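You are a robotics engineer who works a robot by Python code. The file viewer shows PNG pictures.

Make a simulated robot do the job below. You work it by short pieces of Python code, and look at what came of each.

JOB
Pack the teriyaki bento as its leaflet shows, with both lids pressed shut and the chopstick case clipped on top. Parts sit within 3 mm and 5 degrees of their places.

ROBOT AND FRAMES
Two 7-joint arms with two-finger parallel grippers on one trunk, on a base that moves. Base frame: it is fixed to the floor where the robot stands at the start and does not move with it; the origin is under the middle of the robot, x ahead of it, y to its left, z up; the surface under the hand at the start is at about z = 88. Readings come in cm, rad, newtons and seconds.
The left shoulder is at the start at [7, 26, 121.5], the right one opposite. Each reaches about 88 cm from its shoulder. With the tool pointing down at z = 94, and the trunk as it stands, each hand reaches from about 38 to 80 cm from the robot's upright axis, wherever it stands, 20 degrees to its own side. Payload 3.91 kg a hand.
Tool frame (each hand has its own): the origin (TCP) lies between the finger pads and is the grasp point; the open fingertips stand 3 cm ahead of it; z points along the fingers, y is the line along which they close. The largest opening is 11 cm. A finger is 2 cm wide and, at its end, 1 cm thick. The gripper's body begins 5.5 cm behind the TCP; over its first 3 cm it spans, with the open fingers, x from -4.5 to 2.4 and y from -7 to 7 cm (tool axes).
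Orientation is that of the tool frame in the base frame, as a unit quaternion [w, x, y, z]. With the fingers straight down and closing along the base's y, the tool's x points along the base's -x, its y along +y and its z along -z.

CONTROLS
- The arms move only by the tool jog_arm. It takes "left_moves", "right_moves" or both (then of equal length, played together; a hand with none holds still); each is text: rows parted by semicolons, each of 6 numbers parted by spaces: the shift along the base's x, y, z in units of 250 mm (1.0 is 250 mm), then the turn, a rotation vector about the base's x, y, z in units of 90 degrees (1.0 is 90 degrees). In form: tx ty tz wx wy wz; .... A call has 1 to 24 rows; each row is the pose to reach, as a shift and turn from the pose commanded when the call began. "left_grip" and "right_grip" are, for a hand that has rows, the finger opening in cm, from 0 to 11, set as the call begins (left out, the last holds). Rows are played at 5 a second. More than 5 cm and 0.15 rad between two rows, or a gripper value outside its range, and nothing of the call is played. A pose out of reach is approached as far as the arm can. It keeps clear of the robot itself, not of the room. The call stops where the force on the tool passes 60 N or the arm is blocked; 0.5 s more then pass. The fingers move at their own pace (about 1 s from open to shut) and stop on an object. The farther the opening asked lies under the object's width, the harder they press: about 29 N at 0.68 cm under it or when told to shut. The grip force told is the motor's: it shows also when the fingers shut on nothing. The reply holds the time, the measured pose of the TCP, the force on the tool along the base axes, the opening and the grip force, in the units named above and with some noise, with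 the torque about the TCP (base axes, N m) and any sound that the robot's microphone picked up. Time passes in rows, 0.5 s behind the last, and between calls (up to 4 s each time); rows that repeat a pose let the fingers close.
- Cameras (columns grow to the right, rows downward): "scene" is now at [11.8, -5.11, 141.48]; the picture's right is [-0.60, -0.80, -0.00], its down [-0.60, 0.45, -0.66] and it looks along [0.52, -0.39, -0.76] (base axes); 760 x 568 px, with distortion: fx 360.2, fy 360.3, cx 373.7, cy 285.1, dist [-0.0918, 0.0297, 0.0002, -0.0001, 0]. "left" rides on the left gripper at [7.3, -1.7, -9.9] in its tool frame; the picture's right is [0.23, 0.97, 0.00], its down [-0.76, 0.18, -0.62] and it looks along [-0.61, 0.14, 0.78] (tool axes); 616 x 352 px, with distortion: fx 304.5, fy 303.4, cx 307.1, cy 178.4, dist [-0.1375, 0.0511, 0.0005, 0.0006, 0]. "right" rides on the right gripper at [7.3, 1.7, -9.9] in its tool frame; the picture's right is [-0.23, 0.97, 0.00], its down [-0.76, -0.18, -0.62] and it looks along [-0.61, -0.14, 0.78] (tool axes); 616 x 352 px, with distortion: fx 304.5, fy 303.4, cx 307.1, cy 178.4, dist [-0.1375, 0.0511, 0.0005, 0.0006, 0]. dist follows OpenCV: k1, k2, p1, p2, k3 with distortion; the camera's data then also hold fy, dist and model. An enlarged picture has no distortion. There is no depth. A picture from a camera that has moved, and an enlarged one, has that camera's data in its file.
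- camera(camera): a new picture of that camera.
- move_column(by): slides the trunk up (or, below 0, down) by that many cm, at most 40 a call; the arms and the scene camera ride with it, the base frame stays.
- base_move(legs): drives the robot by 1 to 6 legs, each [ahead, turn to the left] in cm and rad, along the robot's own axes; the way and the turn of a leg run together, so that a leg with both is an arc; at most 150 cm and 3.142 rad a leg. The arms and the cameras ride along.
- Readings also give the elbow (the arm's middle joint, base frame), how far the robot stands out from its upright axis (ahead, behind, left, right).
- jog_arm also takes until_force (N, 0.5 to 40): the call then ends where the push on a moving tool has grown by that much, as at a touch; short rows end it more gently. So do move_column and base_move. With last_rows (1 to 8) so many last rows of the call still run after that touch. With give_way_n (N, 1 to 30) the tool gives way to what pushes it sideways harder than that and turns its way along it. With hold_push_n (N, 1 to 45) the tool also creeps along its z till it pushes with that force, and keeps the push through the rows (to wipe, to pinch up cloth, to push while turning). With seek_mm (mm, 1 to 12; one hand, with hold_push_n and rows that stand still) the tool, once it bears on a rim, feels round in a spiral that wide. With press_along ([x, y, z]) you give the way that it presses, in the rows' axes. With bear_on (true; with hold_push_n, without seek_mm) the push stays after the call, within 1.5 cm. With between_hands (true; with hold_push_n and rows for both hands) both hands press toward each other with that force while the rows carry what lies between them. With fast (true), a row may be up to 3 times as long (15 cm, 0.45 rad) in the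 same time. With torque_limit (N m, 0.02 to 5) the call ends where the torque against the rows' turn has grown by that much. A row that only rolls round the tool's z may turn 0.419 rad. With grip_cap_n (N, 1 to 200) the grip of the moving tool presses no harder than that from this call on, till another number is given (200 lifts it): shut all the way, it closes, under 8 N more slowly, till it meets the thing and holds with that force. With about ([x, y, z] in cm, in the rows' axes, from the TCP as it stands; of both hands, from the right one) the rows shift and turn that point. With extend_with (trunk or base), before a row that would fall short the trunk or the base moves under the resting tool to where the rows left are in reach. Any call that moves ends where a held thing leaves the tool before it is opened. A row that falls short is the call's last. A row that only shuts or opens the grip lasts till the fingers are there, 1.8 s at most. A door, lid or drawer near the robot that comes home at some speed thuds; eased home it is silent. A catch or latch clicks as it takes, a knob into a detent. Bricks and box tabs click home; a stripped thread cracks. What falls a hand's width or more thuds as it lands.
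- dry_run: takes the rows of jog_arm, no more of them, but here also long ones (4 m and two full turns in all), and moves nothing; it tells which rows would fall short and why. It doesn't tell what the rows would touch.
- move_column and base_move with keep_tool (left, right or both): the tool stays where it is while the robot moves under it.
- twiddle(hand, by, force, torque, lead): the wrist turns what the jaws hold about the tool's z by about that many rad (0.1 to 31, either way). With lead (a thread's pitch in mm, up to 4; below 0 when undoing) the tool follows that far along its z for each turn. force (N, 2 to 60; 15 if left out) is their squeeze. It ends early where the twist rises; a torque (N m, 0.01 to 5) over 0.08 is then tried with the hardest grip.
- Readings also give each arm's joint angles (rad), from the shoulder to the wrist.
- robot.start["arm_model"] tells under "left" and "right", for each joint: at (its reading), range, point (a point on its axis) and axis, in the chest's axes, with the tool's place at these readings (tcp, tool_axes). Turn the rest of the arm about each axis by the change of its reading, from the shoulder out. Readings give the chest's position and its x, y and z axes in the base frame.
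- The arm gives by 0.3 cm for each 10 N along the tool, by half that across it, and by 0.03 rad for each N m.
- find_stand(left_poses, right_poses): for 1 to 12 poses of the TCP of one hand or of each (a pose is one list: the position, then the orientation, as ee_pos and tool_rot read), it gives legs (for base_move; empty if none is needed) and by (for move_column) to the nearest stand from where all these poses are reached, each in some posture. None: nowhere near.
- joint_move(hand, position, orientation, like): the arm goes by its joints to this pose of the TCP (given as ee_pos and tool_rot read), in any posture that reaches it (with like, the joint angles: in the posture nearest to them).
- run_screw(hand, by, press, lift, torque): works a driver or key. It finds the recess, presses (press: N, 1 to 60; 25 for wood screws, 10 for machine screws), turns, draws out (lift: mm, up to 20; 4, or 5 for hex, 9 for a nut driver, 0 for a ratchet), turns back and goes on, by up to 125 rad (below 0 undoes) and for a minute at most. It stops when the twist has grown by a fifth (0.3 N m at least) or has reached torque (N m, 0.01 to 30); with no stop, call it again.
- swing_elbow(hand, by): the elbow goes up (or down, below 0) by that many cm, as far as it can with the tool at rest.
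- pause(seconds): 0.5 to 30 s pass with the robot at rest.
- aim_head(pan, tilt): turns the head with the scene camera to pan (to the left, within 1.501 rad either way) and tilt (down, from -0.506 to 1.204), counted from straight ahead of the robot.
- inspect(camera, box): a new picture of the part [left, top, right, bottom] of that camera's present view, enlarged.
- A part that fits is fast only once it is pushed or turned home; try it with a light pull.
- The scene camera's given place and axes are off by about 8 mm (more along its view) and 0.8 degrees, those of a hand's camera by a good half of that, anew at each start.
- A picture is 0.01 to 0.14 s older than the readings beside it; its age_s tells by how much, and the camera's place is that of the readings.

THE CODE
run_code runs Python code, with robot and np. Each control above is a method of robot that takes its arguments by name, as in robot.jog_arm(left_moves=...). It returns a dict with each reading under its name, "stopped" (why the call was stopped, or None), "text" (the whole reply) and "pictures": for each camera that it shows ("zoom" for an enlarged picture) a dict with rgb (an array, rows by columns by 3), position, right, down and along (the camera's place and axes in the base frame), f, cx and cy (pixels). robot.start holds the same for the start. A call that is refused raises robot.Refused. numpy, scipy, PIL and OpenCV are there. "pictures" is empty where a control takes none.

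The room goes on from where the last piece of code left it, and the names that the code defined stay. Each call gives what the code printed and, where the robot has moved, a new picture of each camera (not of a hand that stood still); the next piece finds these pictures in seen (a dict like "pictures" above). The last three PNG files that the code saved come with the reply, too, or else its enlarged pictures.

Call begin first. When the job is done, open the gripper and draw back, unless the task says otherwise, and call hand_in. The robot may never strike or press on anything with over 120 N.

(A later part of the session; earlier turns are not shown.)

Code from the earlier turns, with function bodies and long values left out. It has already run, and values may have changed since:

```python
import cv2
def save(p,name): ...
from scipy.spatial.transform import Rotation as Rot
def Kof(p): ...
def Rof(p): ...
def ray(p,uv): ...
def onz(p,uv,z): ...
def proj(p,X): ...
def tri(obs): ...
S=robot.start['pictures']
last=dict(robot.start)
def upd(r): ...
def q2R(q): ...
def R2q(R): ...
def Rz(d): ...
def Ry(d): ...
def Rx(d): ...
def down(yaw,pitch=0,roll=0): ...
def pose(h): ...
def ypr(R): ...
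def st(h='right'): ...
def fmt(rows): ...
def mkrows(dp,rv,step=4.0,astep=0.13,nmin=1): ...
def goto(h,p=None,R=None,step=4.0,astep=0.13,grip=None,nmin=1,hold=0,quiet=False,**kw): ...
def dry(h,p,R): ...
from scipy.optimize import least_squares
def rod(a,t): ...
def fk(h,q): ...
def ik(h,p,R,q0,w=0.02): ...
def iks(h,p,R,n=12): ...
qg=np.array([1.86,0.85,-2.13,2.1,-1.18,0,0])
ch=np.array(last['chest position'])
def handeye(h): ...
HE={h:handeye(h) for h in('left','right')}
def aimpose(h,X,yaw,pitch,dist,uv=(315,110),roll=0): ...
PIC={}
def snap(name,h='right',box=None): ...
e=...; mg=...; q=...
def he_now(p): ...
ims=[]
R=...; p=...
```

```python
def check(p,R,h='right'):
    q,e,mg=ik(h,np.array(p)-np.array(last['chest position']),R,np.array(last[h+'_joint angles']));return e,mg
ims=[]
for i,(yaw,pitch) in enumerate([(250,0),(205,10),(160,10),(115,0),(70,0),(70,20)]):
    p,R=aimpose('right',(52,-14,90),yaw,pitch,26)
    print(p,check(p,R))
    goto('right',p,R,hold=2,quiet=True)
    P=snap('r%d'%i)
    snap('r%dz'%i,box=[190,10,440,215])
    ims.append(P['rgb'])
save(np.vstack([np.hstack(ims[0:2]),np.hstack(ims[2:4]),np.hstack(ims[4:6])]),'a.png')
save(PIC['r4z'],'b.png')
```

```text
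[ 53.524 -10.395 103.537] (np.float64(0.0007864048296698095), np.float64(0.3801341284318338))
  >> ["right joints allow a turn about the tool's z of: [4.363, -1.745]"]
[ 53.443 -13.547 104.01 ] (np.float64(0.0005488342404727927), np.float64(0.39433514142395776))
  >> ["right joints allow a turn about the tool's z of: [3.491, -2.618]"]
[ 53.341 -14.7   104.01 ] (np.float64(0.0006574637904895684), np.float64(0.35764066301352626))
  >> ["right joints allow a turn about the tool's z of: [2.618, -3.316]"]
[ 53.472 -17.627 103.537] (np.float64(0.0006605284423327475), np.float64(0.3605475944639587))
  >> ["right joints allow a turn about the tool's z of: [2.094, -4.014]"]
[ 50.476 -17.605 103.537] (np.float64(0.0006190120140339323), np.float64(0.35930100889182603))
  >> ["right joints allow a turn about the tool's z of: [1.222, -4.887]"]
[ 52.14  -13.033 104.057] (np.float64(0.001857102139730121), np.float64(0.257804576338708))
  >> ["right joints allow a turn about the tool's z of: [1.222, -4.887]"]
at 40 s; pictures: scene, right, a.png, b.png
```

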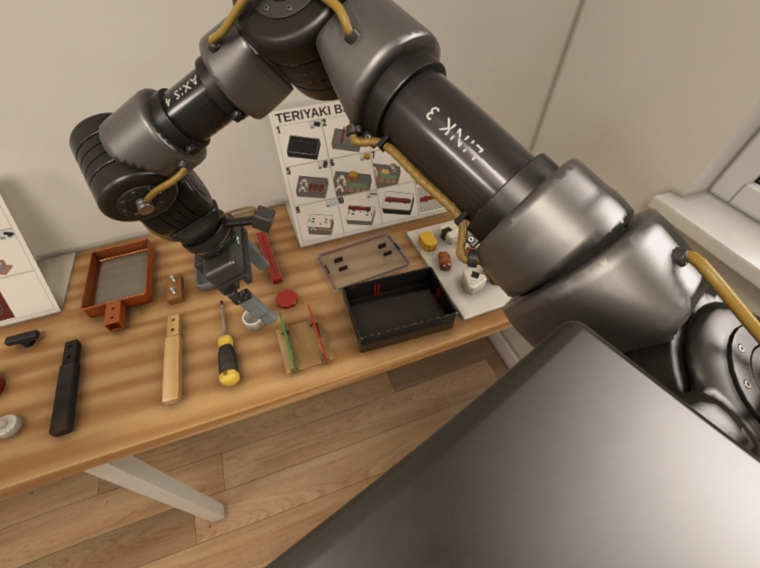

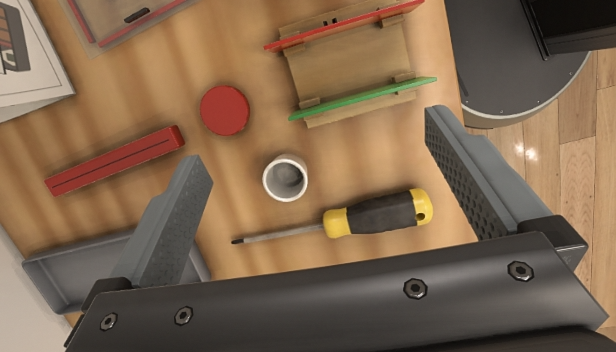

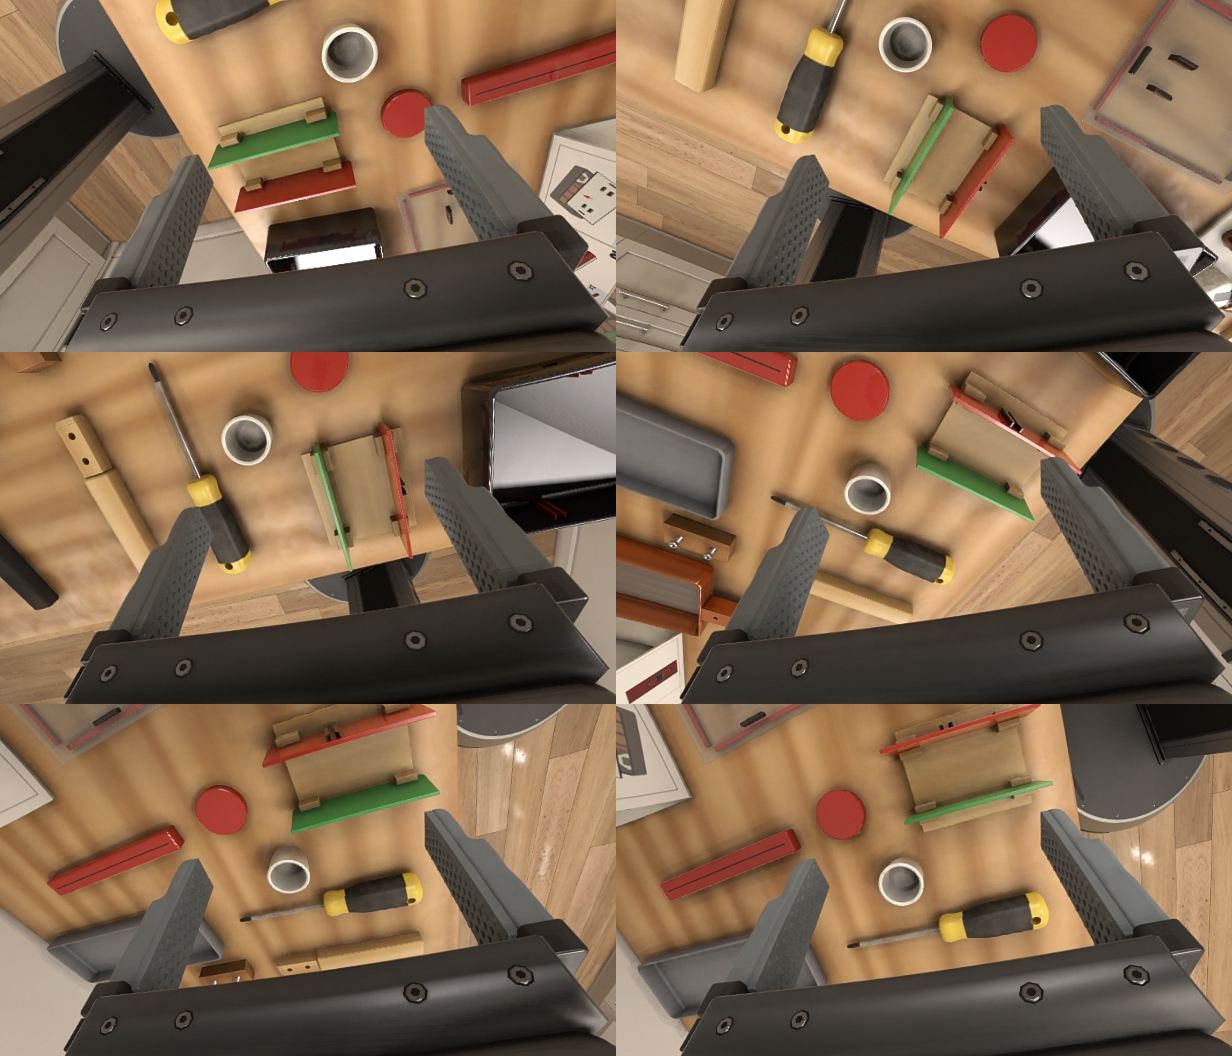

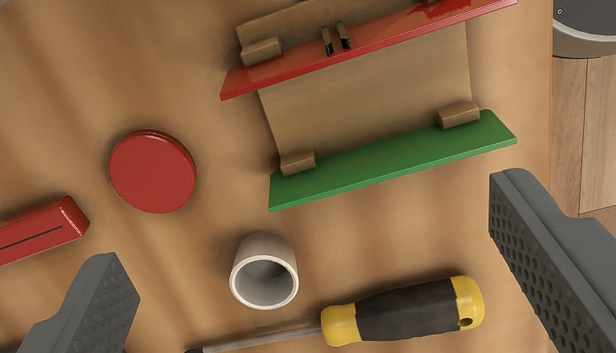

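```python
_oldgoto=goto
def goto(h,p=None,R=None,step=4.0,astep=0.13,grip=None,nmin=1,hold=0,quiet=False,**kw):
    p0,Rc=pose(h)
    dp=np.zeros(3) if p is None else np.array(p,float)-p0
    rv=np.zeros(3) if R is None else Rot.from_matrix(R@Rc.T).as_rotvec()
    rows=mkrows(dp,rv,step,astep,nmin)
    if len(rows)+hold>24:
        Rm=Rot.from_rotvec(rv/2).as_matrix()@Rc
        r=goto(h,p0+dp/2,Rm,step,astep,grip,quiet=True,**kw)
        if r['stopped']: st(h); return r
        return goto(h,p0+dp,Rot.from_rotvec(rv).as_matrix()@Rc,step,astep,None,hold=hold,quiet=quiet,**kw)
    rows=rows+[rows[-1]]*hold
    a={h+'_moves':fmt(rows)}
    if grip is not None: a[h+'_grip']=grip
    r=upd(robot.jog_arm(**a,**kw))
    if not quiet: st(h)
    extra(r)
    return r
def extra(r):
    ex=[l for l in r['text'].split('\n') if not any(l.startswith(s) for s in ('t:','left_','right_','trunk travel','robot x','stands out','chest ','head pan','right joints allow','left joints allow'))]
    if ex: print('  >>',ex)
goto('right',[48,-35,108],down(90),quiet=True)
ims=[]
for i,(yaw,pitch) in enumerate([(70,20),(25,0),(115,10),(160,22),(205,10),(250,10)]):
    p,R=aimpose('right',(48,-55,90),yaw,pitch,28)
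    e,mg=check(p,R);print(p,e,mg)
    if e>0.1: continue
    goto('right',p,R,hold=2,quiet=True)
    P=snap('f%d'%i)
    snap('f%dz'%i,box=[160,10,470,215])
    ims.append(P['rgb'])
while len(ims)<6: ims.append(ims[0]*0)
save(np.vstack([np.hstack(ims[0:2]),np.hstack(ims[2:4]),np.hstack(ims[4:6])]),'a.png')
```

```text
[ 47.932 -54.163 106.042] 0.0017493888119483377 0.034422458683304846
[ 43.529 -56.698 105.335] 0.002593166520216746 0.04052859180581958
[ 48.542 -56.992 105.931] 0.0019722447932855342 0.09769192826845874
[ 46.638 -54.877 106.006] 0.002582313424339198 0.10188232215513016
[ 49.992 -54.458 105.931] 0.0017525747379532268 0.15803762881498495
[ 49.025 -53.208 105.931] 0.00205553929548394 0.16501923905946936
at 55 s; pictures: scene, right, a.png
```

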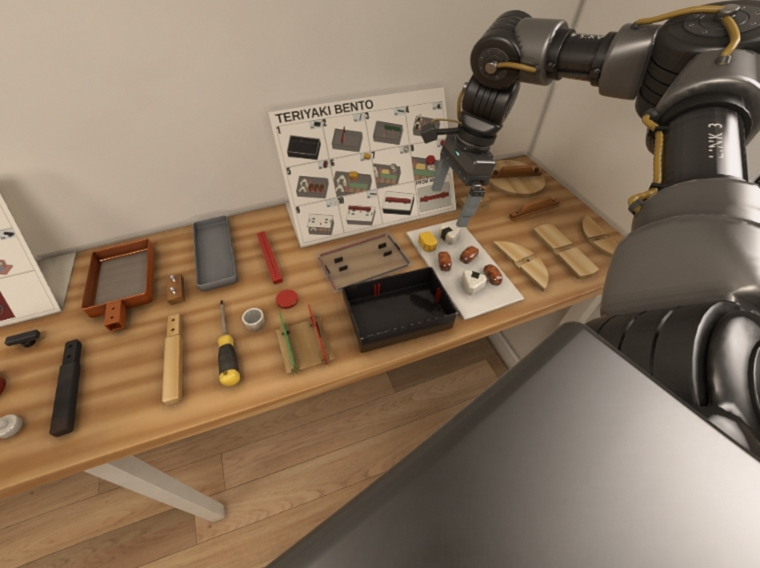

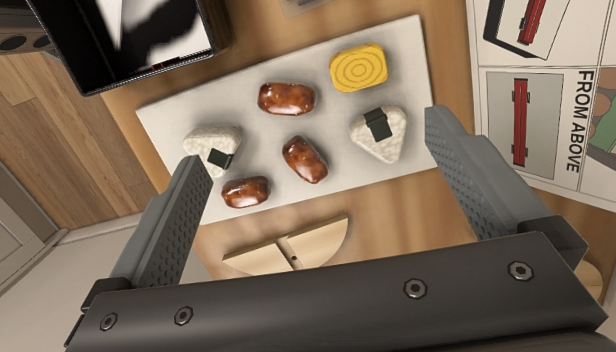

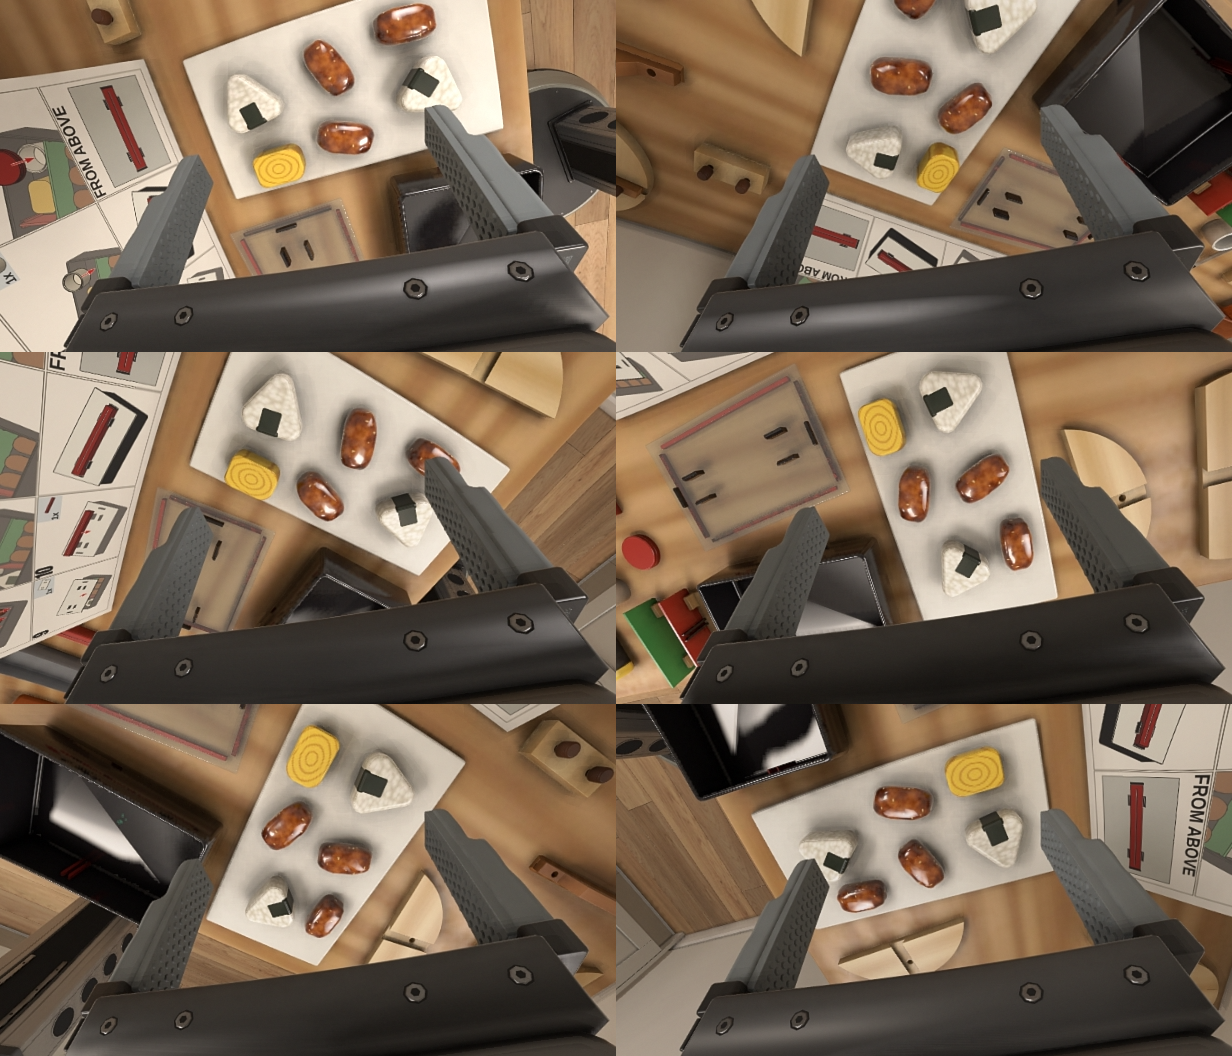

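```python
import scipy, sys
print(cv2.__version__,scipy.__version__)
def projv(p,X):
    K,d=Kof(p); c=(np.asarray(X,float)-np.array(p['position']))@Rof(p)
    z=np.maximum(c[...,2],1e-3);x=c[...,0]/z;y=c[...,1]/z;r2=x*x+y*y
    k=1+d[0]*r2+d[1]*r2*r2+d[4]*r2**3
    xd=x*k+2*d[2]*x*y+d[3]*(r2+2*x*x);yd=y*k+d[2]*(r2+2*y*y)+2*d[3]*x*y
    uv=np.stack([K[0,0]*xd+K[0,2],K[1,1]*yd+K[1,2]],-1)
    uv[(c[...,2]<=0.5)|(r2>4)]=-1e4
    return uv
def rect(p,O,ex,ey,w,h,s,img=None):
    # picture of the plane O + a*ex + b*ey ; a in 0..w (cols), b in 0..h (rows)
    a,b=np.meshgrid(np.arange(int(w*s))/s,np.arange(int(h*s))/s)
    X=np.array(O)+a[...,None]*np.array(ex)+b[...,None]*np.array(ey)
    uv=projv(p,X).astype(np.float32)
    return cv2.remap(p['rgb'] if img is None else img,uv[...,0],uv[...,1],cv2.INTER_CUBIC)
gm=np.full((352,616),255,np.uint8)
cv2.fillPoly(gm,[np.array([[55,352],[88,275],[110,268],[145,198],[183,150],[203,150],[218,185],[188,272],[478,236],[420,155],[420,100],[448,100],[495,133],[552,208],[578,214],[594,245],[616,310],[616,352]])],0)
names=[n for n in PIC if not n.endswith('z') and PIC[n]['cam']=='right']
sift=cv2.SIFT_create(contrastThreshold=0.02)
O=np.array([85,10,89.]);ex=np.array([0,-1,0.]);ey=np.array([-1,0,0.]);s=16
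FE={}
for n in names:
    p=PIC[n];im=rect(p,O,ex,ey,95,60,s);m=rect(p,O,ex,ey,95,60,s,gm)
    m=cv2.erode((m>250).astype(np.uint8),np.ones((9,9),np.uint8))
    kp,de=sift.detectAndCompute(cv2.cvtColor(im,cv2.COLOR_RGB2GRAY),m)
    xy=np.array([k.pt for k in kp])/s
    X=O+xy[:,:1]*ex+xy[:,1:]*ey
    FE[n]=(X,projv(p,X),de,np.array([k.size for k in kp]),np.array([k.angle for k in kp]))
MT=[]
bf=cv2.BFMatcher()
for i,a in enumerate(names):
    for b in names[i+1:]:
        A,B=FE[a],FE[b]
        for m1,m2 in bf.knnMatch(A[2],B[2],k=2):
            if m1.distance<0.75*m2.distance and np.linalg.norm(A[0][m1.queryIdx]-B[0][m1.trainIdx])<3 and A[3][m1.queryIdx]<14 and abs((A[4][m1.queryIdx]-B[4][m1.trainIdx]+180)%360-180)<20:
                MT.append((a,b,A[1][m1.queryIdx],B[1][m1.trainIdx]))
print(len(MT),[len(FE[n][0]) for n in names])
from collections import Counter
print(Counter((m[0],m[1]) for m in MT).most_common(80))
```

```text
4.12.0 1.16.1
2004 [1435, 1508, 1671, 1084, 1048, 1174, 898, 724, 876, 600, 735, 647, 774, 674, 1662, 965, 1517, 1043, 931, 1007]
[(('f3', 'f4'), 120), (('f0', 'f3'), 113), (('f2', 'f3'), 105), (('f0', 'f2'), 95), (('f4', 'f5'), 90), (('f0', 'f1'), 69), (('f3', 'f5'), 65), (('f2', 'f4'), 61), (('f1', 'f2'), 59), (('f0', 'f4'), 57), (('s0', 's1'), 52), (('s2', 'f1'), 49), (('s5', 'f4'), 46), (('f0', 'f5'), 45), (('f1', 'f3'), 45), (('s5', 'f3'), 42), (('s5', 'f5'), 37), (('f2', 'f5'), 34), (('r4', 'r5'), 33), (('r1', 'r2'), 27), (('s1', 's3'), 26), (('s1', 's7'), 25), (('s6', 's7'), 25), (('r3', 'r4'), 25), (('s0', 's3'), 23), (('s0', 'f3'), 23), (('s4', 'r3'), 23), (('f1', 'f4'), 22), (('f1', 'f5'), 22), (('r2', 'r3'), 20), (('s1', 's2'), 19), (('r0', 'r1'), 19), (('r2', 'r5'), 19), (('s2', 'f5'), 18), (('s0', 's2'), 17), (('s1', 's5'), 17),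 (('s0', 'f0'), 14), (('s0', 'f4'), 14), (('s1', 'f5'), 14), (('s3', 'f3'), 14), (('s5', 's6'), 14), (('s5', 'r4'), 14), (('s0', 'f1'), 13), (('r3', 'r5'), 13), (('s1', 'f0'), 12), (('s3', 's4'), 12), (('s0', 'f2'), 11), (('s0', 's5'), 10), (('s1', 's6'), 10), (('s1', 'f4'), 10), (('s1', 'f3'), 9), (('s1', 'f1'), 8), (('s4', 'f5'), 8), (('s5', 'f0'), 8), (('r0', 'r5'), 8), (('s4', 'r2'), 7), (('s4', 'r4'), 7), (('s5', 's7'), 7), (('r1', 'r3'), 7), (('r1', 'r5'), 7), (('s4', 's5'), 6), (('s4', 'r1'), 6), (('s4', 'r5'), 6), (('s0', 'f5'), 5), (('s1', 'f2'), 5), (('s3', 'f5'), 5), (('s4', 'f3'), 5), (('s5', 'r3'), 5), (('s5', 'f2'), 5), (('s0', 's7'), 4), (('s2', 's7'), 4), (('s3', 'r3'), 4), (('s3', 'f2'), 4), (('s4', 's6'), 4), (('r1', 'r4'), 4), (('r2', 'r4'), 4), (('s1', 's4'), 3), (('s1', 'r4'), 3), (('s1', 'r5'), 3), (('s2', 'f0'), 3)]
at 55 s; pictures: none, as the robot has not moved
```

```python
def camdir(p,uv):
    K,d=Kof(p)
    n=cv2.undistortPointsIter(np.array(uv,float).reshape(-1,1,2),K,d,None,None,(3,50,1e-9)).reshape(-1,2)
    v=np.c_[n,np.ones(len(n))];return v/np.linalg.norm(v,axis=1)[:,None]
ia=np.array([names.index(m[0]) for m in MT]);ib=np.array([names.index(m[1]) for m in MT])
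va=camdir(PIC['s0'],[m[2] for m in MT]);vb=camdir(PIC['s0'],[m[3] for m in MT])
def poses(mode):
    if mode=='cam': return np.array([PIC[n]['position'] for n in names]),np.array([Rof(PIC[n]) for n in names])
    t,Rc=np.array([7.3,1.7,-9.8]),HE['right'][1]
    return np.array([PIC[n]['tcp'][0]+PIC[n]['tcp'][1]@t for n in names]),np.array([PIC[n]['tcp'][1]@Rc for n in names])
def epi(x,Pn,Rn,free=False):
    P=Pn+Rn@x[:3];R=Rn@Rot.from_rotvec(x[3:6]/57.3).as_matrix()
    if free:
        y=x[6:].reshape(-1,6);P=P+y[:,:3];R=Rot.from_rotvec(y[:,3:]/57.3).as_matrix()@R
    a=np.einsum('nij,nj->ni',R[ia],va);b=np.einsum('nij,nj->ni',R[ib],vb)
    t=P[ib]-P[ia]
    e=np.einsum('ni,ni->n',np.cross(a,b),t)
    return 304*e/np.sqrt((np.cross(t,a)**2).sum(1)+(np.cross(t,b)**2).sum(1))
for mode in('cam','ee'):
    Pn,Rn=poses(mode)
    s_=least_squares(epi,np.zeros(6),args=(Pn,Rn),loss='cauchy',f_scale=0.4)
    print(mode,np.median(np.abs(epi(np.zeros(6),Pn,Rn))),s_.x,np.median(np.abs(s_.fun)))
    f=lambda x:np.r_[np.sign(e:=epi(x,Pn,Rn,True))*np.sqrt(np.log1p((e/0.3)**2)),(x[6:].reshape(-1,6)/[.05,.05,.05,.1,.1,.1]).ravel()]
    s2=least_squares(f,np.r_[s_.x,np.zeros(6*len(names))],max_nfev=40)
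    print('  free',s2.x[:6],np.median(np.abs(epi(s2.x,Pn,Rn,True))),s2.x[6:].reshape(-1,6).std(0), np.sqrt(np.diag(np.linalg.inv(s2.jac.T@s2.jac)))[:6])
    if mode=='cam': xc=s_.x.copy(); xf=s2.x.copy()
```

```text
cam 2.0317910380362987 [-0.363 -1.003  0.283 -0.317  0.524  0.284] 0.7153065157269733
  free [-0.203 -0.856  0.101 -0.353  0.276  0.241] 0.1201361010716295 [0.04  0.039 0.035 0.063 0.063 0.045] [0.021 0.056 0.093 0.043 0.043 0.055]
ee 1.852727518636808 [-0.216 -0.712 -0.172 -0.265  0.381  0.182] 0.5185748611121122
  free [-0.201 -0.784 -0.08  -0.306  0.38   0.19 ] 0.1240102434615894 [0.028 0.04  0.035 0.056 0.058 0.073] [0.021 0.056 0.093 0.043 0.043 0.055]
at 55 s; pictures: none, as the robot has not moved
```

```python
CAL={'right':np.array([-0.2,-0.82,0.03,-0.33,0.32,0.21])}
TN={'right':np.array([7.3,1.7,-9.81])}
RN={'right':HE['right'][1]}
# mean nominal mount from all snaps
ts=np.array([he_now(PIC[n])[0] for n in names]);rs=np.array([he_now(PIC[n])[1] for n in names]);print(ts.mean(0),ts.std(0),rs.mean(0),rs.std(0))
TN['right']=ts.mean(0);RN['right']=HE['right'][1]@Rot.from_rotvec(rs.mean(0)/57.3).as_matrix()
def toolcam(p,h='right',cal=None):
    x=CAL[h] if cal is None else cal
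    R=RN[h]@Rot.from_rotvec(x[3:6]/57.3).as_matrix()
    q=dict(p);q['position']=TN[h]+RN[h]@x[:3];q['right'],q['down'],q['along']=R.T;return q
def mark(p,pts,col=(0,255,0),img=None,sc=1,r=3):
    im=(cv2.resize(p['rgb'],None,fx=sc,fy=sc,interpolation=cv2.INTER_CUBIC) if img is None else img)
    for u in np.atleast_2d(projv(p,np.array(pts,float))):
        if abs(u[0])<5000: cv2.circle(im,(int(round(((u[0]+.5)*sc-.5)*16)),int(round(((u[1]+.5)*sc-.5)*16))),r*16,col,1,cv2.LINE_AA,4)
    return im
def poly(p,pts,col=(0,255,0),img=None,sc=1,closed=True,n=8):
    im=(cv2.resize(p['rgb'],None,fx=sc,fy=sc,interpolation=cv2.INTER_CUBIC) if img is None else img)
    pts=np.array(pts,float)
    if closed: pts=np.vstack([pts,pts[:1]])
    X=np.vstack([np.linspace(a,b,n) for a,b in zip(pts[:-1],pts[1:])])
    u=projv(p,X);u=u[np.abs(u[:,0])<5000]
    if len(u)>1: cv2.polylines(im,[np.round(((u+.5)*sc-.5)*16).astype(np.int32)],False,col,1,cv2.LINE_AA,4)
    return im
out=[]
for nm,b in (('fl',[130,130,270,210]),('fr',[380,85,520,165])):
    p=snap(nm,box=b);w=last['right_grip_width']
    im=p['rgb'].copy()
    for cal,col in((np.zeros(6),(255,0,0)),(None,(0,255,0))):
        q=toolcam(p,cal=cal)
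        for sy in(-1,1): poly(q,[[1,sy*w/2,-2],[1,sy*w/2,3],[-1,sy*w/2,3],[-1,sy*w/2,-2]],col,im,closed=False)
    out.append(im)
save(np.vstack(out),'a.png')
```

```text
[ 7.304  1.728 -9.798] [0.076 0.08  0.056] [ 0.064  0.074 -0.03 ] [0.065 0.082 0.093]
at 55 s; pictures: a.png
```

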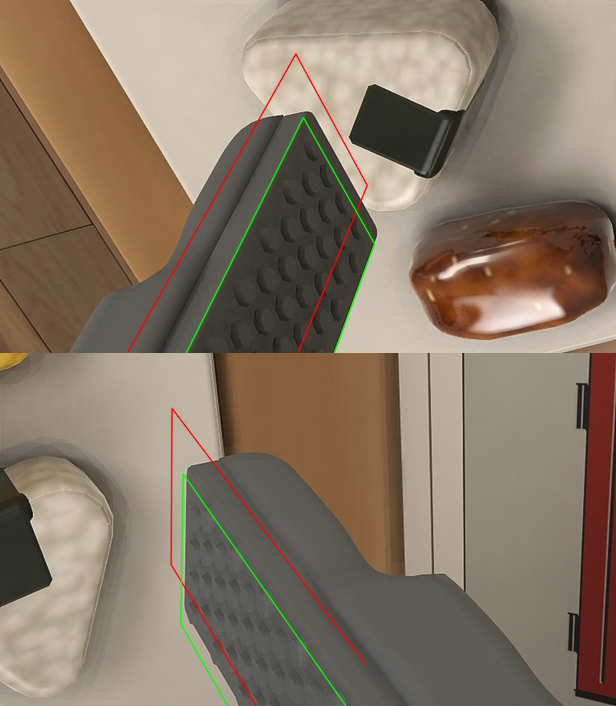

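```python
def avgpose(p,h='right'):
    # tool pose from both readings
    Rt2=Rof(p)@RN[h].T;pt2=np.array(p['position'])-Rt2@TN[h]
    pt1,Rt1=p['tcp']
    R=Rot.from_matrix([Rt1,Rt2]).mean().as_matrix()
    return (pt1+pt2)/2,R
AP=[avgpose(PIC[n]) for n in names]
Pn=np.array([a[0]+a[1]@TN['right'] for a in AP]);Rn=np.array([a[1]@RN['right'] for a in AP])
w=10.98
fobs=[('fl',[1,-w/2,3],(309,112)),('fl',[-1,-w/2,3],(379,235)),('fr',[1,w/2,3],(187,113)),('fr',[-1,w/2,3],(184,264))]
def fres(x): return np.concatenate([(projv(toolcam(PIC[n],cal=x),np.array([X]))[0]-uv)/4.0 for n,X,uv in fobs])
def f(x):
    e=epi(x,Pn,Rn,True)
    return np.r_[np.sign(e)*np.sqrt(np.log1p((e/0.3)**2)),(x[6:].reshape(-1,6)/[.035,.035,.035,.06,.06,.06]).ravel(),fres(x[:6])]
s2=least_squares(f,np.r_[CAL['right'],np.zeros(6*len(names))],max_nfev=60)
print(s2.x[:6],np.median(np.abs(epi(s2.x,Pn,Rn,True))),s2.x[6:].reshape(-1,6).std(0),np.sqrt(np.diag(np.linalg.inv(s2.jac.T@s2.jac)))[:6],fres(s2.x[:6])*4)
y=s2.x[6:].reshape(-1,6)
Pc,Rc_=poses('cam');Pe=np.array([PIC[n]['tcp'][0]+PIC[n]['tcp'][1]@TN['right'] for n in names])
print('cam dev',(Pn+y[:,:3]-Pc).std(0),'ee dev',(Pn+y[:,:3]-Pe).std(0))
CAL['right']=s2.x[:6].copy()
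def setcam(p,pos,R):
    q=dict(p);q['position']=pos;q['right'],q['down'],q['along']=R.T;return q
C={}
x=CAL['right']
for i,n in enumerate(names):
    pos=Pn[i]+Rn[i]@x[:3]+y[i,:3];R=Rot.from_rotvec(y[i,3:]/57.3).as_matrix()@Rn[i]@Rot.from_rotvec(x[3:]/57.3).as_matrix()
    C[n]=setcam(PIC[n],pos,R);C[n+'z']=setcam(PIC[n+'z'],pos,R)
print(np.array(PIC['s0']['position'])-PIC['s0z']['position'],Rof(PIC['s0'])-Rof(PIC['s0z']))
def calib(p,h='right'):
    pt,Rt=avgpose(p,h);q=toolcam(p,h)
    o=setcam(p,pt+Rt@q['position'],Rt@Rof(q));o['tool']=(pt,Rt);return o
save(np.vstack([np.hstack([C['s1z']['rgb'],C['s7z']['rgb']]),np.hstack([C['s2z']['rgb'],C['s4z']['rgb']])]),'a.png')
```

```text
[-0.239 -0.766 -0.042 -0.335  0.314  0.252] 0.12387011250963448 [0.028 0.029 0.025 0.038 0.038 0.038] [0.016 0.023 0.038 0.034 0.032 0.038] [-0.55   1.094  0.106  4.347 -3.557  3.416 -2.81   2.294]
cam dev [0.053 0.053 0.035] ee dev [0.03  0.05  0.038]
[0. 0. 0.] [[0. 0. 0.]
 [0. 0. 0.]
 [0. 0. 0.]]
at 55 s; pictures: a.png
```

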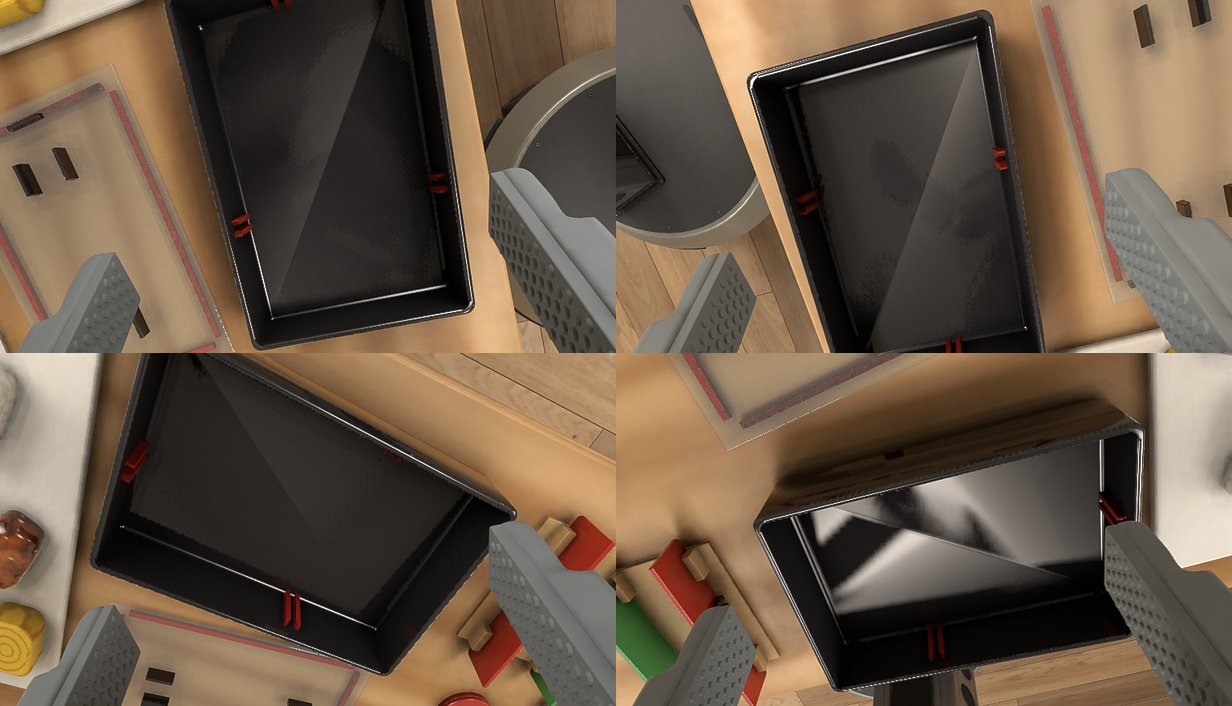

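```python
print(tri([(C['s1z'],(255,349)),(C['s7z'],(376,10)),(C['s2z'],(388,323)),(C['s4z'],(138,170))]))
print(tri([(C['s1z'],(474,311)),(C['s7z'],(131,74)),(C['s2z'],(518,160)),(C['s4z'],(218,340))]))
print(tri([(C['s2z'],(90,216)),(C['s4z'],(529,75)),(C['s7'],(391,221))]))
from scipy.ndimage import map_coordinates,gaussian_filter1d
def gmask(p,uv):
    # True where not hidden by the open gripper (right camera)
    if p.get('cam')!='right': return np.ones(len(uv),bool)
    v=camdir(p,uv);b=dict(PIC['s0']);b['position']=np.zeros(3);b['right'],b['down'],b['along']=np.eye(3)
    u=projv(b,v*10);m=p.get('gm',gm)
    return m[np.clip(u[:,1],0,351).astype(int),np.clip(u[:,0],0,615).astype(int)]>0
def edges(p,X,Xo,rng_px,chan,pol=1,minc=4):
    # X: 3D points on an edge (n,3), Xo: (tangent pts, outside pts). returns idx, found uv, normal
    Xt,Xout=Xo
    u=projv(p,X);t=projv(p,Xt)-u;t/=np.linalg.norm(t,axis=1)[:,None]+1e-9
    nrm=np.c_[-t[:,1],t[:,0]];nrm*=np.sign(((projv(p,Xout)-u)*nrm).sum(1))[:,None]
    H,W=p['rgb'].shape[:2]
    ok=(u[:,0]>rng_px+2)&(u[:,0]<W-rng_px-3)&(u[:,1]>rng_px+2)&(u[:,1]<H-rng_px-3)
    if ok.sum()==0: return np.array([],int),np.zeros((0,2)),np.zeros((0,2))
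    ok[ok]=gmask(p,u[ok])
    g=chan(p['rgb'].astype(float));s=np.arange(-rng_px,rng_px+.01,.25)
    prof=0
    for k in(-2,-1,0,1,2):
        pts=u[:,None]+nrm[:,None]*s[None,:,None]+k*t[:,None]
        prof=prof+map_coordinates(g,[pts[...,1],pts[...,0]],order=1,mode='nearest')/5
    d=gaussian_filter1d(prof,3,axis=1,order=1)*4
    d=d*pol if pol else np.abs(d)
    j=d.argmax(1);ok&=(d.max(1)>minc)&(j>1)&(j<len(s)-2)
    return np.where(ok)[0],(u+nrm*s[j][:,None])[ok],nrm[ok]
gray=lambda im:im.mean(2)
redc=lambda im:im[...,0]
def fitmodel(model,x0,views,chan,pol=1,rngs=(8,4,2.5),free=None,minc=4,verbose=True):
    x=np.array(x0,float);free=list(range(len(x))) if free is None else free
    for rp in rngs:
        obs=[]
        for p in views:
            X,Xt,Xo=model(x,p,x)
            if len(X)==0: continue
            idx,uv,n=edges(p,X,(Xt,Xo),rp*max(1,(p['f']/304)**0.7),chan,pol,minc)
            if len(idx): obs.append((p,idx,uv,n))
        xr=x.copy()
        def f(y):
            z=xr.copy();z[free]=y
            return np.concatenate([((projv(p,model(z,p,xr)[0][idx])-uv)*n).sum(1)/(p['f']/304)**0.7 for p,idx,uv,n in obs])
        s=least_squares(f,x[free],loss='cauchy',f_scale=0.5,x_scale=0.1);x[free]=s.x
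    if verbose: print(x,'n',len(s.fun),'med',np.median(np.abs(s.fun)).round(3))
    return x
def BF(b):
    # box frame: x to the right along the long side, y away from the robot
    a=np.radians(b[2]);ey=np.array([np.cos(a),np.sin(a),0]);ex=np.array([np.sin(a),-np.cos(a),0])
    return np.array([b[0],b[1],0]),np.array([ex,ey,[0,0,1]])
def b2w(b,P): o,M=BF(b);return o+np.asarray(P,float)@M
def w2b(b,P): o,M=BF(b);return (np.asarray(P,float)-o)@M.T
def boxtop(x,p,xr):
    L,W,zt=x[3:6];c=w2b(xr,p['position']);X=[];Tt=[];Oo=[]
    for ax,sg in((0,1),(0,-1),(1,1),(1,-1)):
        if sg*c[ax]>xr[3+ax]/2-0.3: continue
        n=np.zeros(3);n[ax]=sg;t=np.zeros(3);t[1-ax]=1
        for s in np.linspace(-.44,.44,24):
            P=n*x[3+ax]/2+t*s*x[4-ax]+[0,0,zt];X.append(P);Tt.append(P+.1*t);Oo.append(P+.1*n)
    if not X: return [],[],[]
    return b2w(x,X),b2w(x,Tt),b2w(x,Oo)
```

```text
(array([ 51.29 , -27.977,  92.942]), [array([-0.2, -0. ]), array([-3.9, -0.1]), array([-2.3,  0.6]), array([-1.6, -0.8])])
(array([ 39.545, -23.791,  92.869]), [array([-0.9, -0.5]), array([-1.7,  0.4]), array([0.7, 0.7]), array([ 0. , -0.8])])
(array([ 45.105, -45.856,  93.266]), [array([-0.3,  0.5]), array([-2.5, -1.2]), array([-0.7,  1.1])])
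at 55 s; pictures: none, as the robot has not moved
```

```python
views=[C[n] for n in ['s0','s1','s2','s3','s4','s5','s6','s7','s0z','s1z','s2z','s3z','s5z','s6z','s7z']]
BOX=fitmodel(boxtop,[42.3,-34.8,-19.6,19,12.6,93],views,redc)
def rectpts(L,W,z,cx=0,cy=0): return np.array([[cx-L/2,cy-W/2,z],[cx+L/2,cy-W/2,z],[cx+L/2,cy+W/2,z],[cx-L/2,cy+W/2,z]])
def ortho(p,b,x0,x1,y0,y1,z,s,grid=1.0,gamma=1):
    o,M=BF(b);im=rect(p,b2w(b,[x0,y1,z]),M[0],-M[1],x1-x0,y1-y0,s)
    if gamma!=1: im=(255*(im/255.)**gamma).astype(np.uint8)
    im=np.ascontiguousarray(im)
    if grid:
        for gx in np.arange(np.ceil(x0/grid)*grid,x1,grid):
            for gy in np.arange(np.ceil(y0/grid)*grid,y1,grid):
                c=(int(round((gx-x0)*s)),int(round((y1-gy)*s)))
                cv2.drawMarker(im,c,(0,255,255),cv2.MARKER_CROSS,4,1)
            cv2.putText(im,'%g'%round(gx,2),(int((gx-x0)*s)-6,10),0,0.35,(0,255,255),1)
        for gy in np.arange(np.ceil(y0/grid)*grid,y1,grid): cv2.putText(im,'%g'%round(gy,2),(1,int((y1-gy)*s)+4),0,0.35,(0,255,255),1)
    return im
save(np.vstack([np.hstack([ortho(C[n],BOX,-10.5,10.5,-7,7,BOX[5],32,gamma=.6) for n in r]) for r in(('s1z','s7z'),('s2z','s4z'))]),'a.png')
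```

```text
[ 42.284 -34.885 -19.113  19.365  12.786  92.738] n 973 med 0.276
at 55 s; pictures: a.png
```

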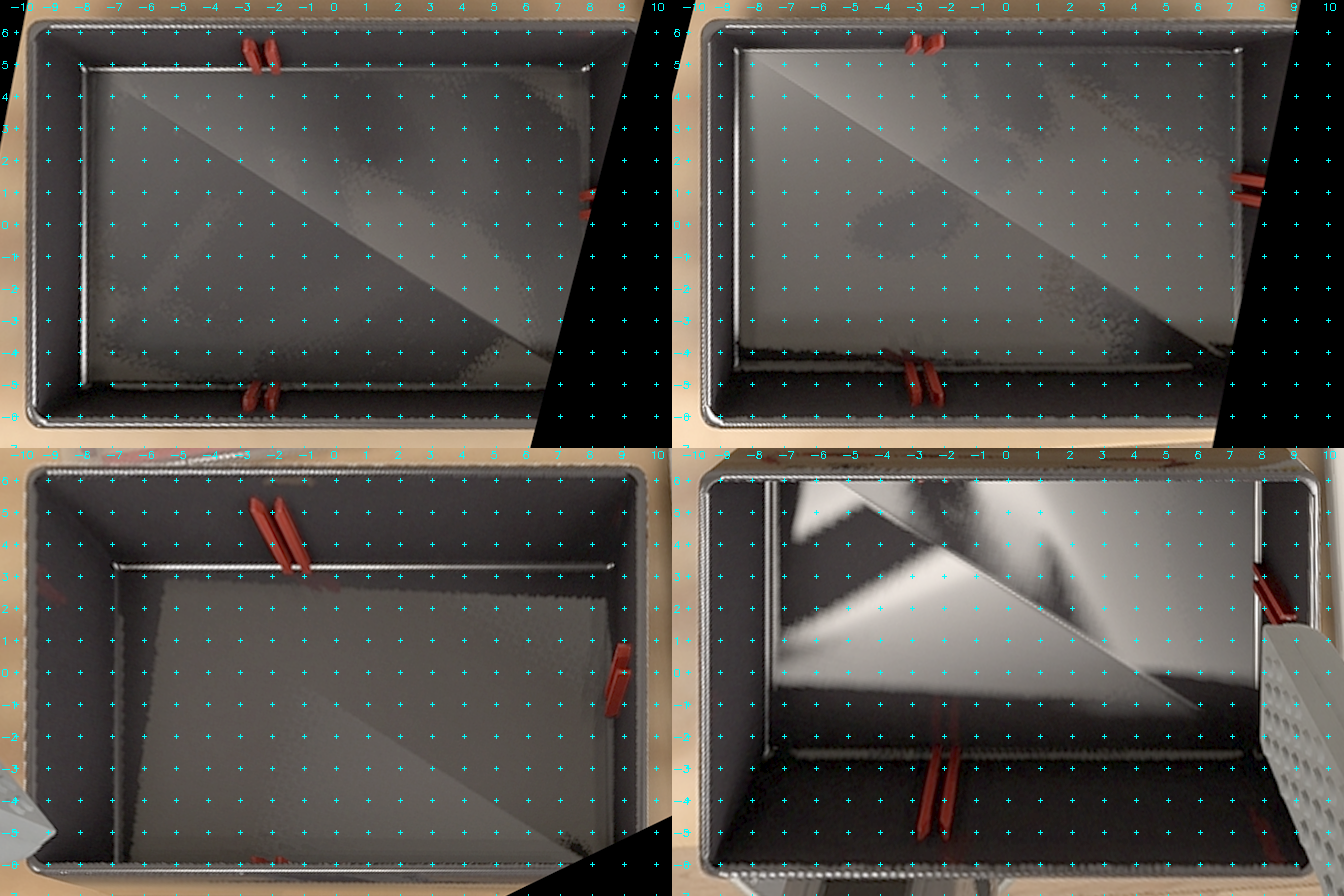

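```python
def plane(p,b,ax,val,a0,a1,z0,z1,s,grid=0.5,gamma=1,lab=1):
    # vertical plane in frame b: ax=1 -> plane y=val (cols = x); ax=0 -> plane x=val (cols = y)
    o,M=BF(b)
    P=[a0,val,z1] if ax==1 else [val,a0,z1]
    im=rect(p,b2w(b,P),M[1-ax],[0,0,-1],a1-a0,z1-z0,s)
    if gamma!=1: im=(255*(im/255.)**gamma).astype(np.uint8)
    im=np.ascontiguousarray(im)
    for gx in np.arange(np.ceil(a0/grid)*grid,a1,grid):
        for gz in np.arange(np.ceil(z0/grid)*grid,z1,grid):
            cv2.drawMarker(im,(int(round((gx-a0)*s)),int(round((z1-gz)*s))),(0,255,255),cv2.MARKER_CROSS,4,1)
        if abs(gx/lab-round(gx/lab))<1e-6: cv2.putText(im,'%g'%round(gx,2),(int((gx-a0)*s)-6,10),0,0.35,(0,255,255),1)
    for gz in np.arange(np.ceil(z0/lab)*lab,z1,lab): cv2.putText(im,'%g'%round(gz,2),(1,int((z1-gz)*s)+4),0,0.35,(0,255,255),1)
    return im
a=np.hstack([plane(C['s2z'],BOX,1,5.7,-4.5,-0.5,87.5,93.5,70,gamma=.6),plane(C['s4z'],BOX,1,-5.7,-4.5,-0.5,87.5,93.5,70,gamma=.6),plane(C['s5z'],BOX,1,-5.7,-4.5,-0.5,87.5,93.5,70,gamma=.6),plane(C['s6z'],BOX,0,9.0,-1,3,87.5,93.5,70,gamma=.6),plane(C['s5z'],BOX,0,9.0,-1,3,87.5,93.5,70,gamma=.6)])
save(a,'a.png')
save(np.vstack([np.hstack([C['r0z']['rgb'],C['r1z']['rgb']]),np.hstack([C['r2z']['rgb'],C['r3z']['rgb']]),np.hstack([C['r4z']['rgb'],C['r5z']['rgb']])]),'b.png')
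```

```text
at 55 s; pictures: a.png, b.png
```

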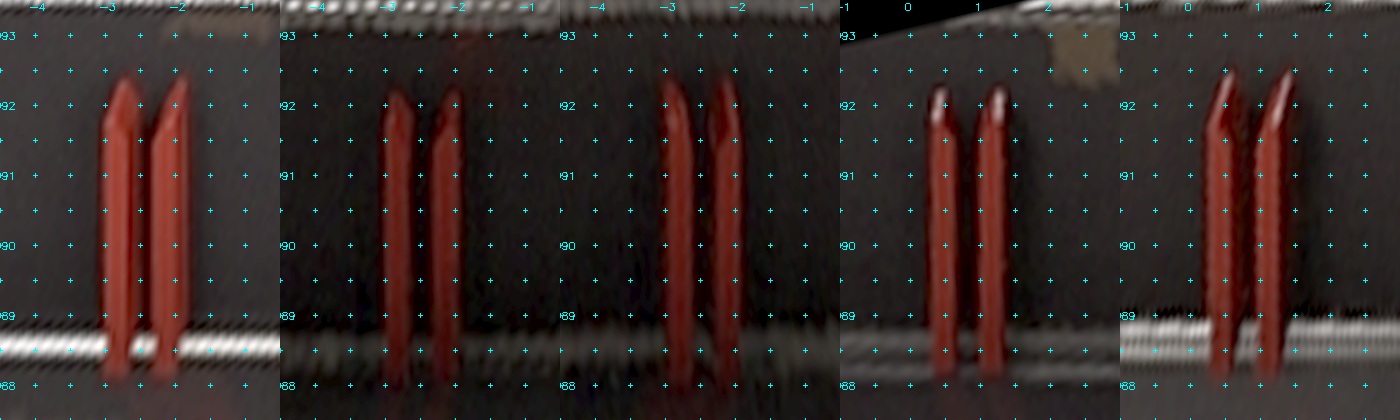

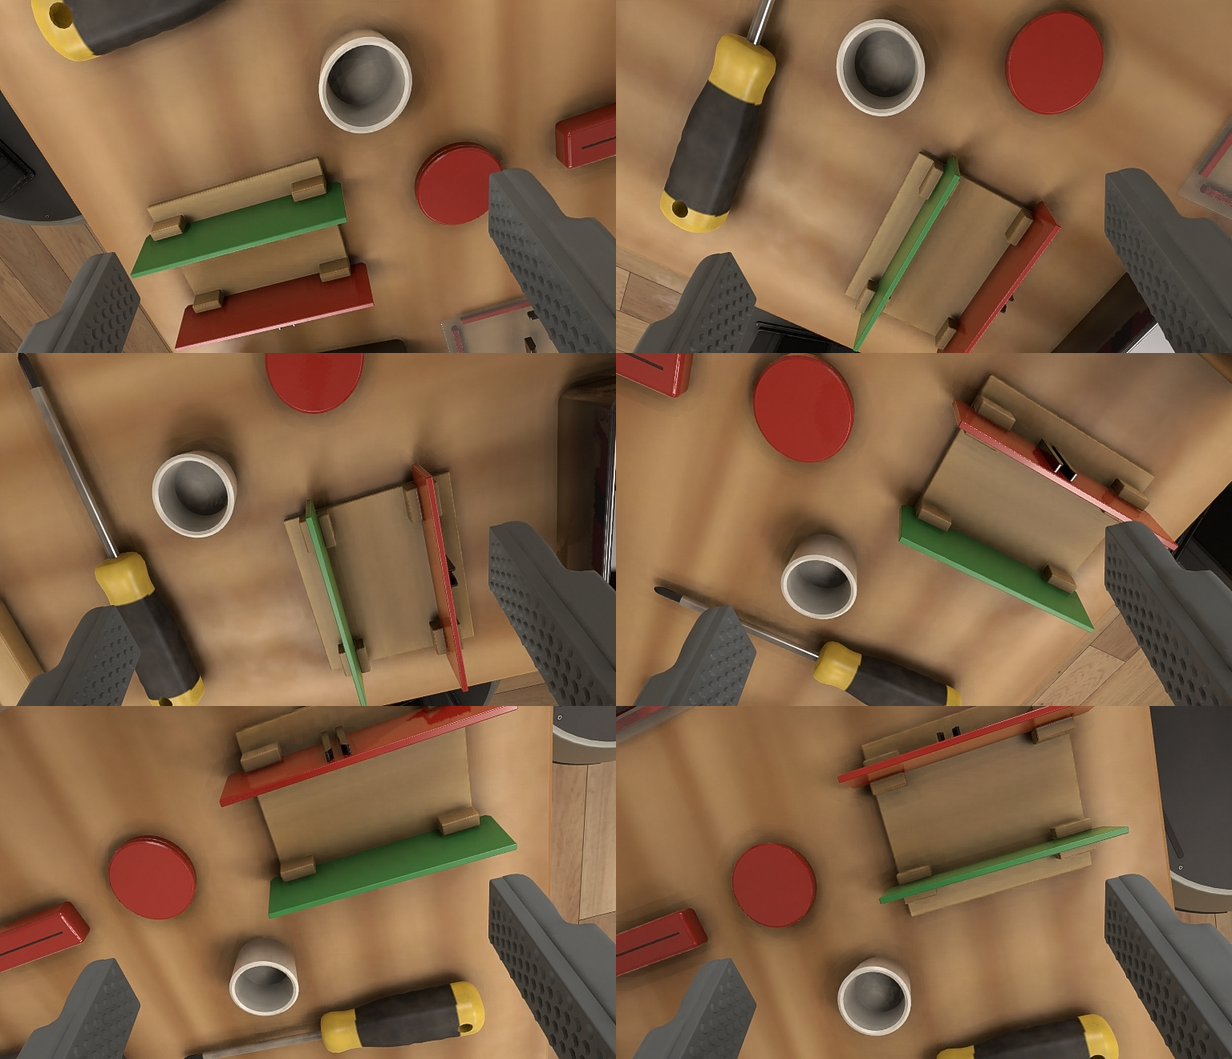

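```python
rb=tri([(C['r0z'],(372,304)),(C['r1z'],(442,226)),(C['r2z'],(431,123)),(C['r3z'],(343,73)),(C['r4z'],(221,97)),(C['r5z'],(223,74))]);print(rb)
rf=tri([(C['r0z'],(176,347)),(C['r2z'],(464,337)),(C['r4'],(436,8))]);print(rf)
gb=tri([(C['r0z'],(346,220)),(C['r1z'],(340,176)),(C['r2z'],(311,161)),(C['r3z'],(284,187)),(C['r4z'],(269,209)),(C['r5z'],(264,194))]);print(gb)
gf=tri([(C['r0z'],(132,274)),(C['r3z'],(477,276)),(C['r4z'],(516,141)),(C['r5z'],(512,123))]);print(gf)
def seg(a,b): d=a-b;return (a+b)/2,np.degrees(np.arctan2(d[1],d[0])),np.linalg.norm(d)
print(seg(rb[0],rf[0]),seg(gb[0],gf[0]))
m,a,l=seg(rb[0],rf[0]);RD=[m[0],m[1],a]
m,a,l=seg(gb[0],gf[0]);GD=[m[0],m[1],a]
save(np.vstack([np.hstack([plane(C['r0z'],RD,0,-.15,-7,7,87.5,93.5,45),plane(C['r4'],RD,0,.15,-7,7,87.5,93.5,45)]),np.hstack([plane(C['s1z'],RD,0,.15,-7,7,87.5,93.5,45) if 0 else plane(C['s1'],RD,0,.15,-7,7,87.5,93.5,45),plane(C['s0'],RD,0,.15,-7,7,87.5,93.5,45)]),np.hstack([plane(C['r0z'],GD,0,-.15,-7,7,87.5,93.5,45),plane(C['r4z'],GD,0,.15,-7,7,87.5,93.5,45)])]),'a.png')
```

```text
(array([ 52.245, -20.644,  91.969]), [array([1.3, 0.9]), array([-0.1,  0.4]), array([-3.4,  1.9]), array([ 0.6, -3. ]), array([0.3, 0. ]), array([ 0.4, -0.2])])
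(array([ 40.768, -17.363,  91.689]), [array([-0.2,  0.7]), array([-0.9, -0.9]), array([ 0.4, -0.2])])
(array([ 53.618, -15.249,  91.932]), [array([0.9, 1.1]), array([ 1.3, -0.5]), array([-2.8,  3.2]), array([-0.3, -2.5]), array([ 0.3, -0.6]), array([0.5, 0.6])])
(array([ 42.523, -11.983,  91.771]), [array([-0.1,  1.2]), array([-1.7,  0.5]), array([ 0.3, -2.5]), array([0.3, 1.6])])
(array([ 46.507, -19.004,  91.829]), np.float64(-15.954529116529836), np.float64(11.940139301620723)) (array([ 48.07 , -13.616,  91.852]), np.float64(-16.404871092832806), np.float64(11.567170836867762))
at 55 s; pictures: a.png
```

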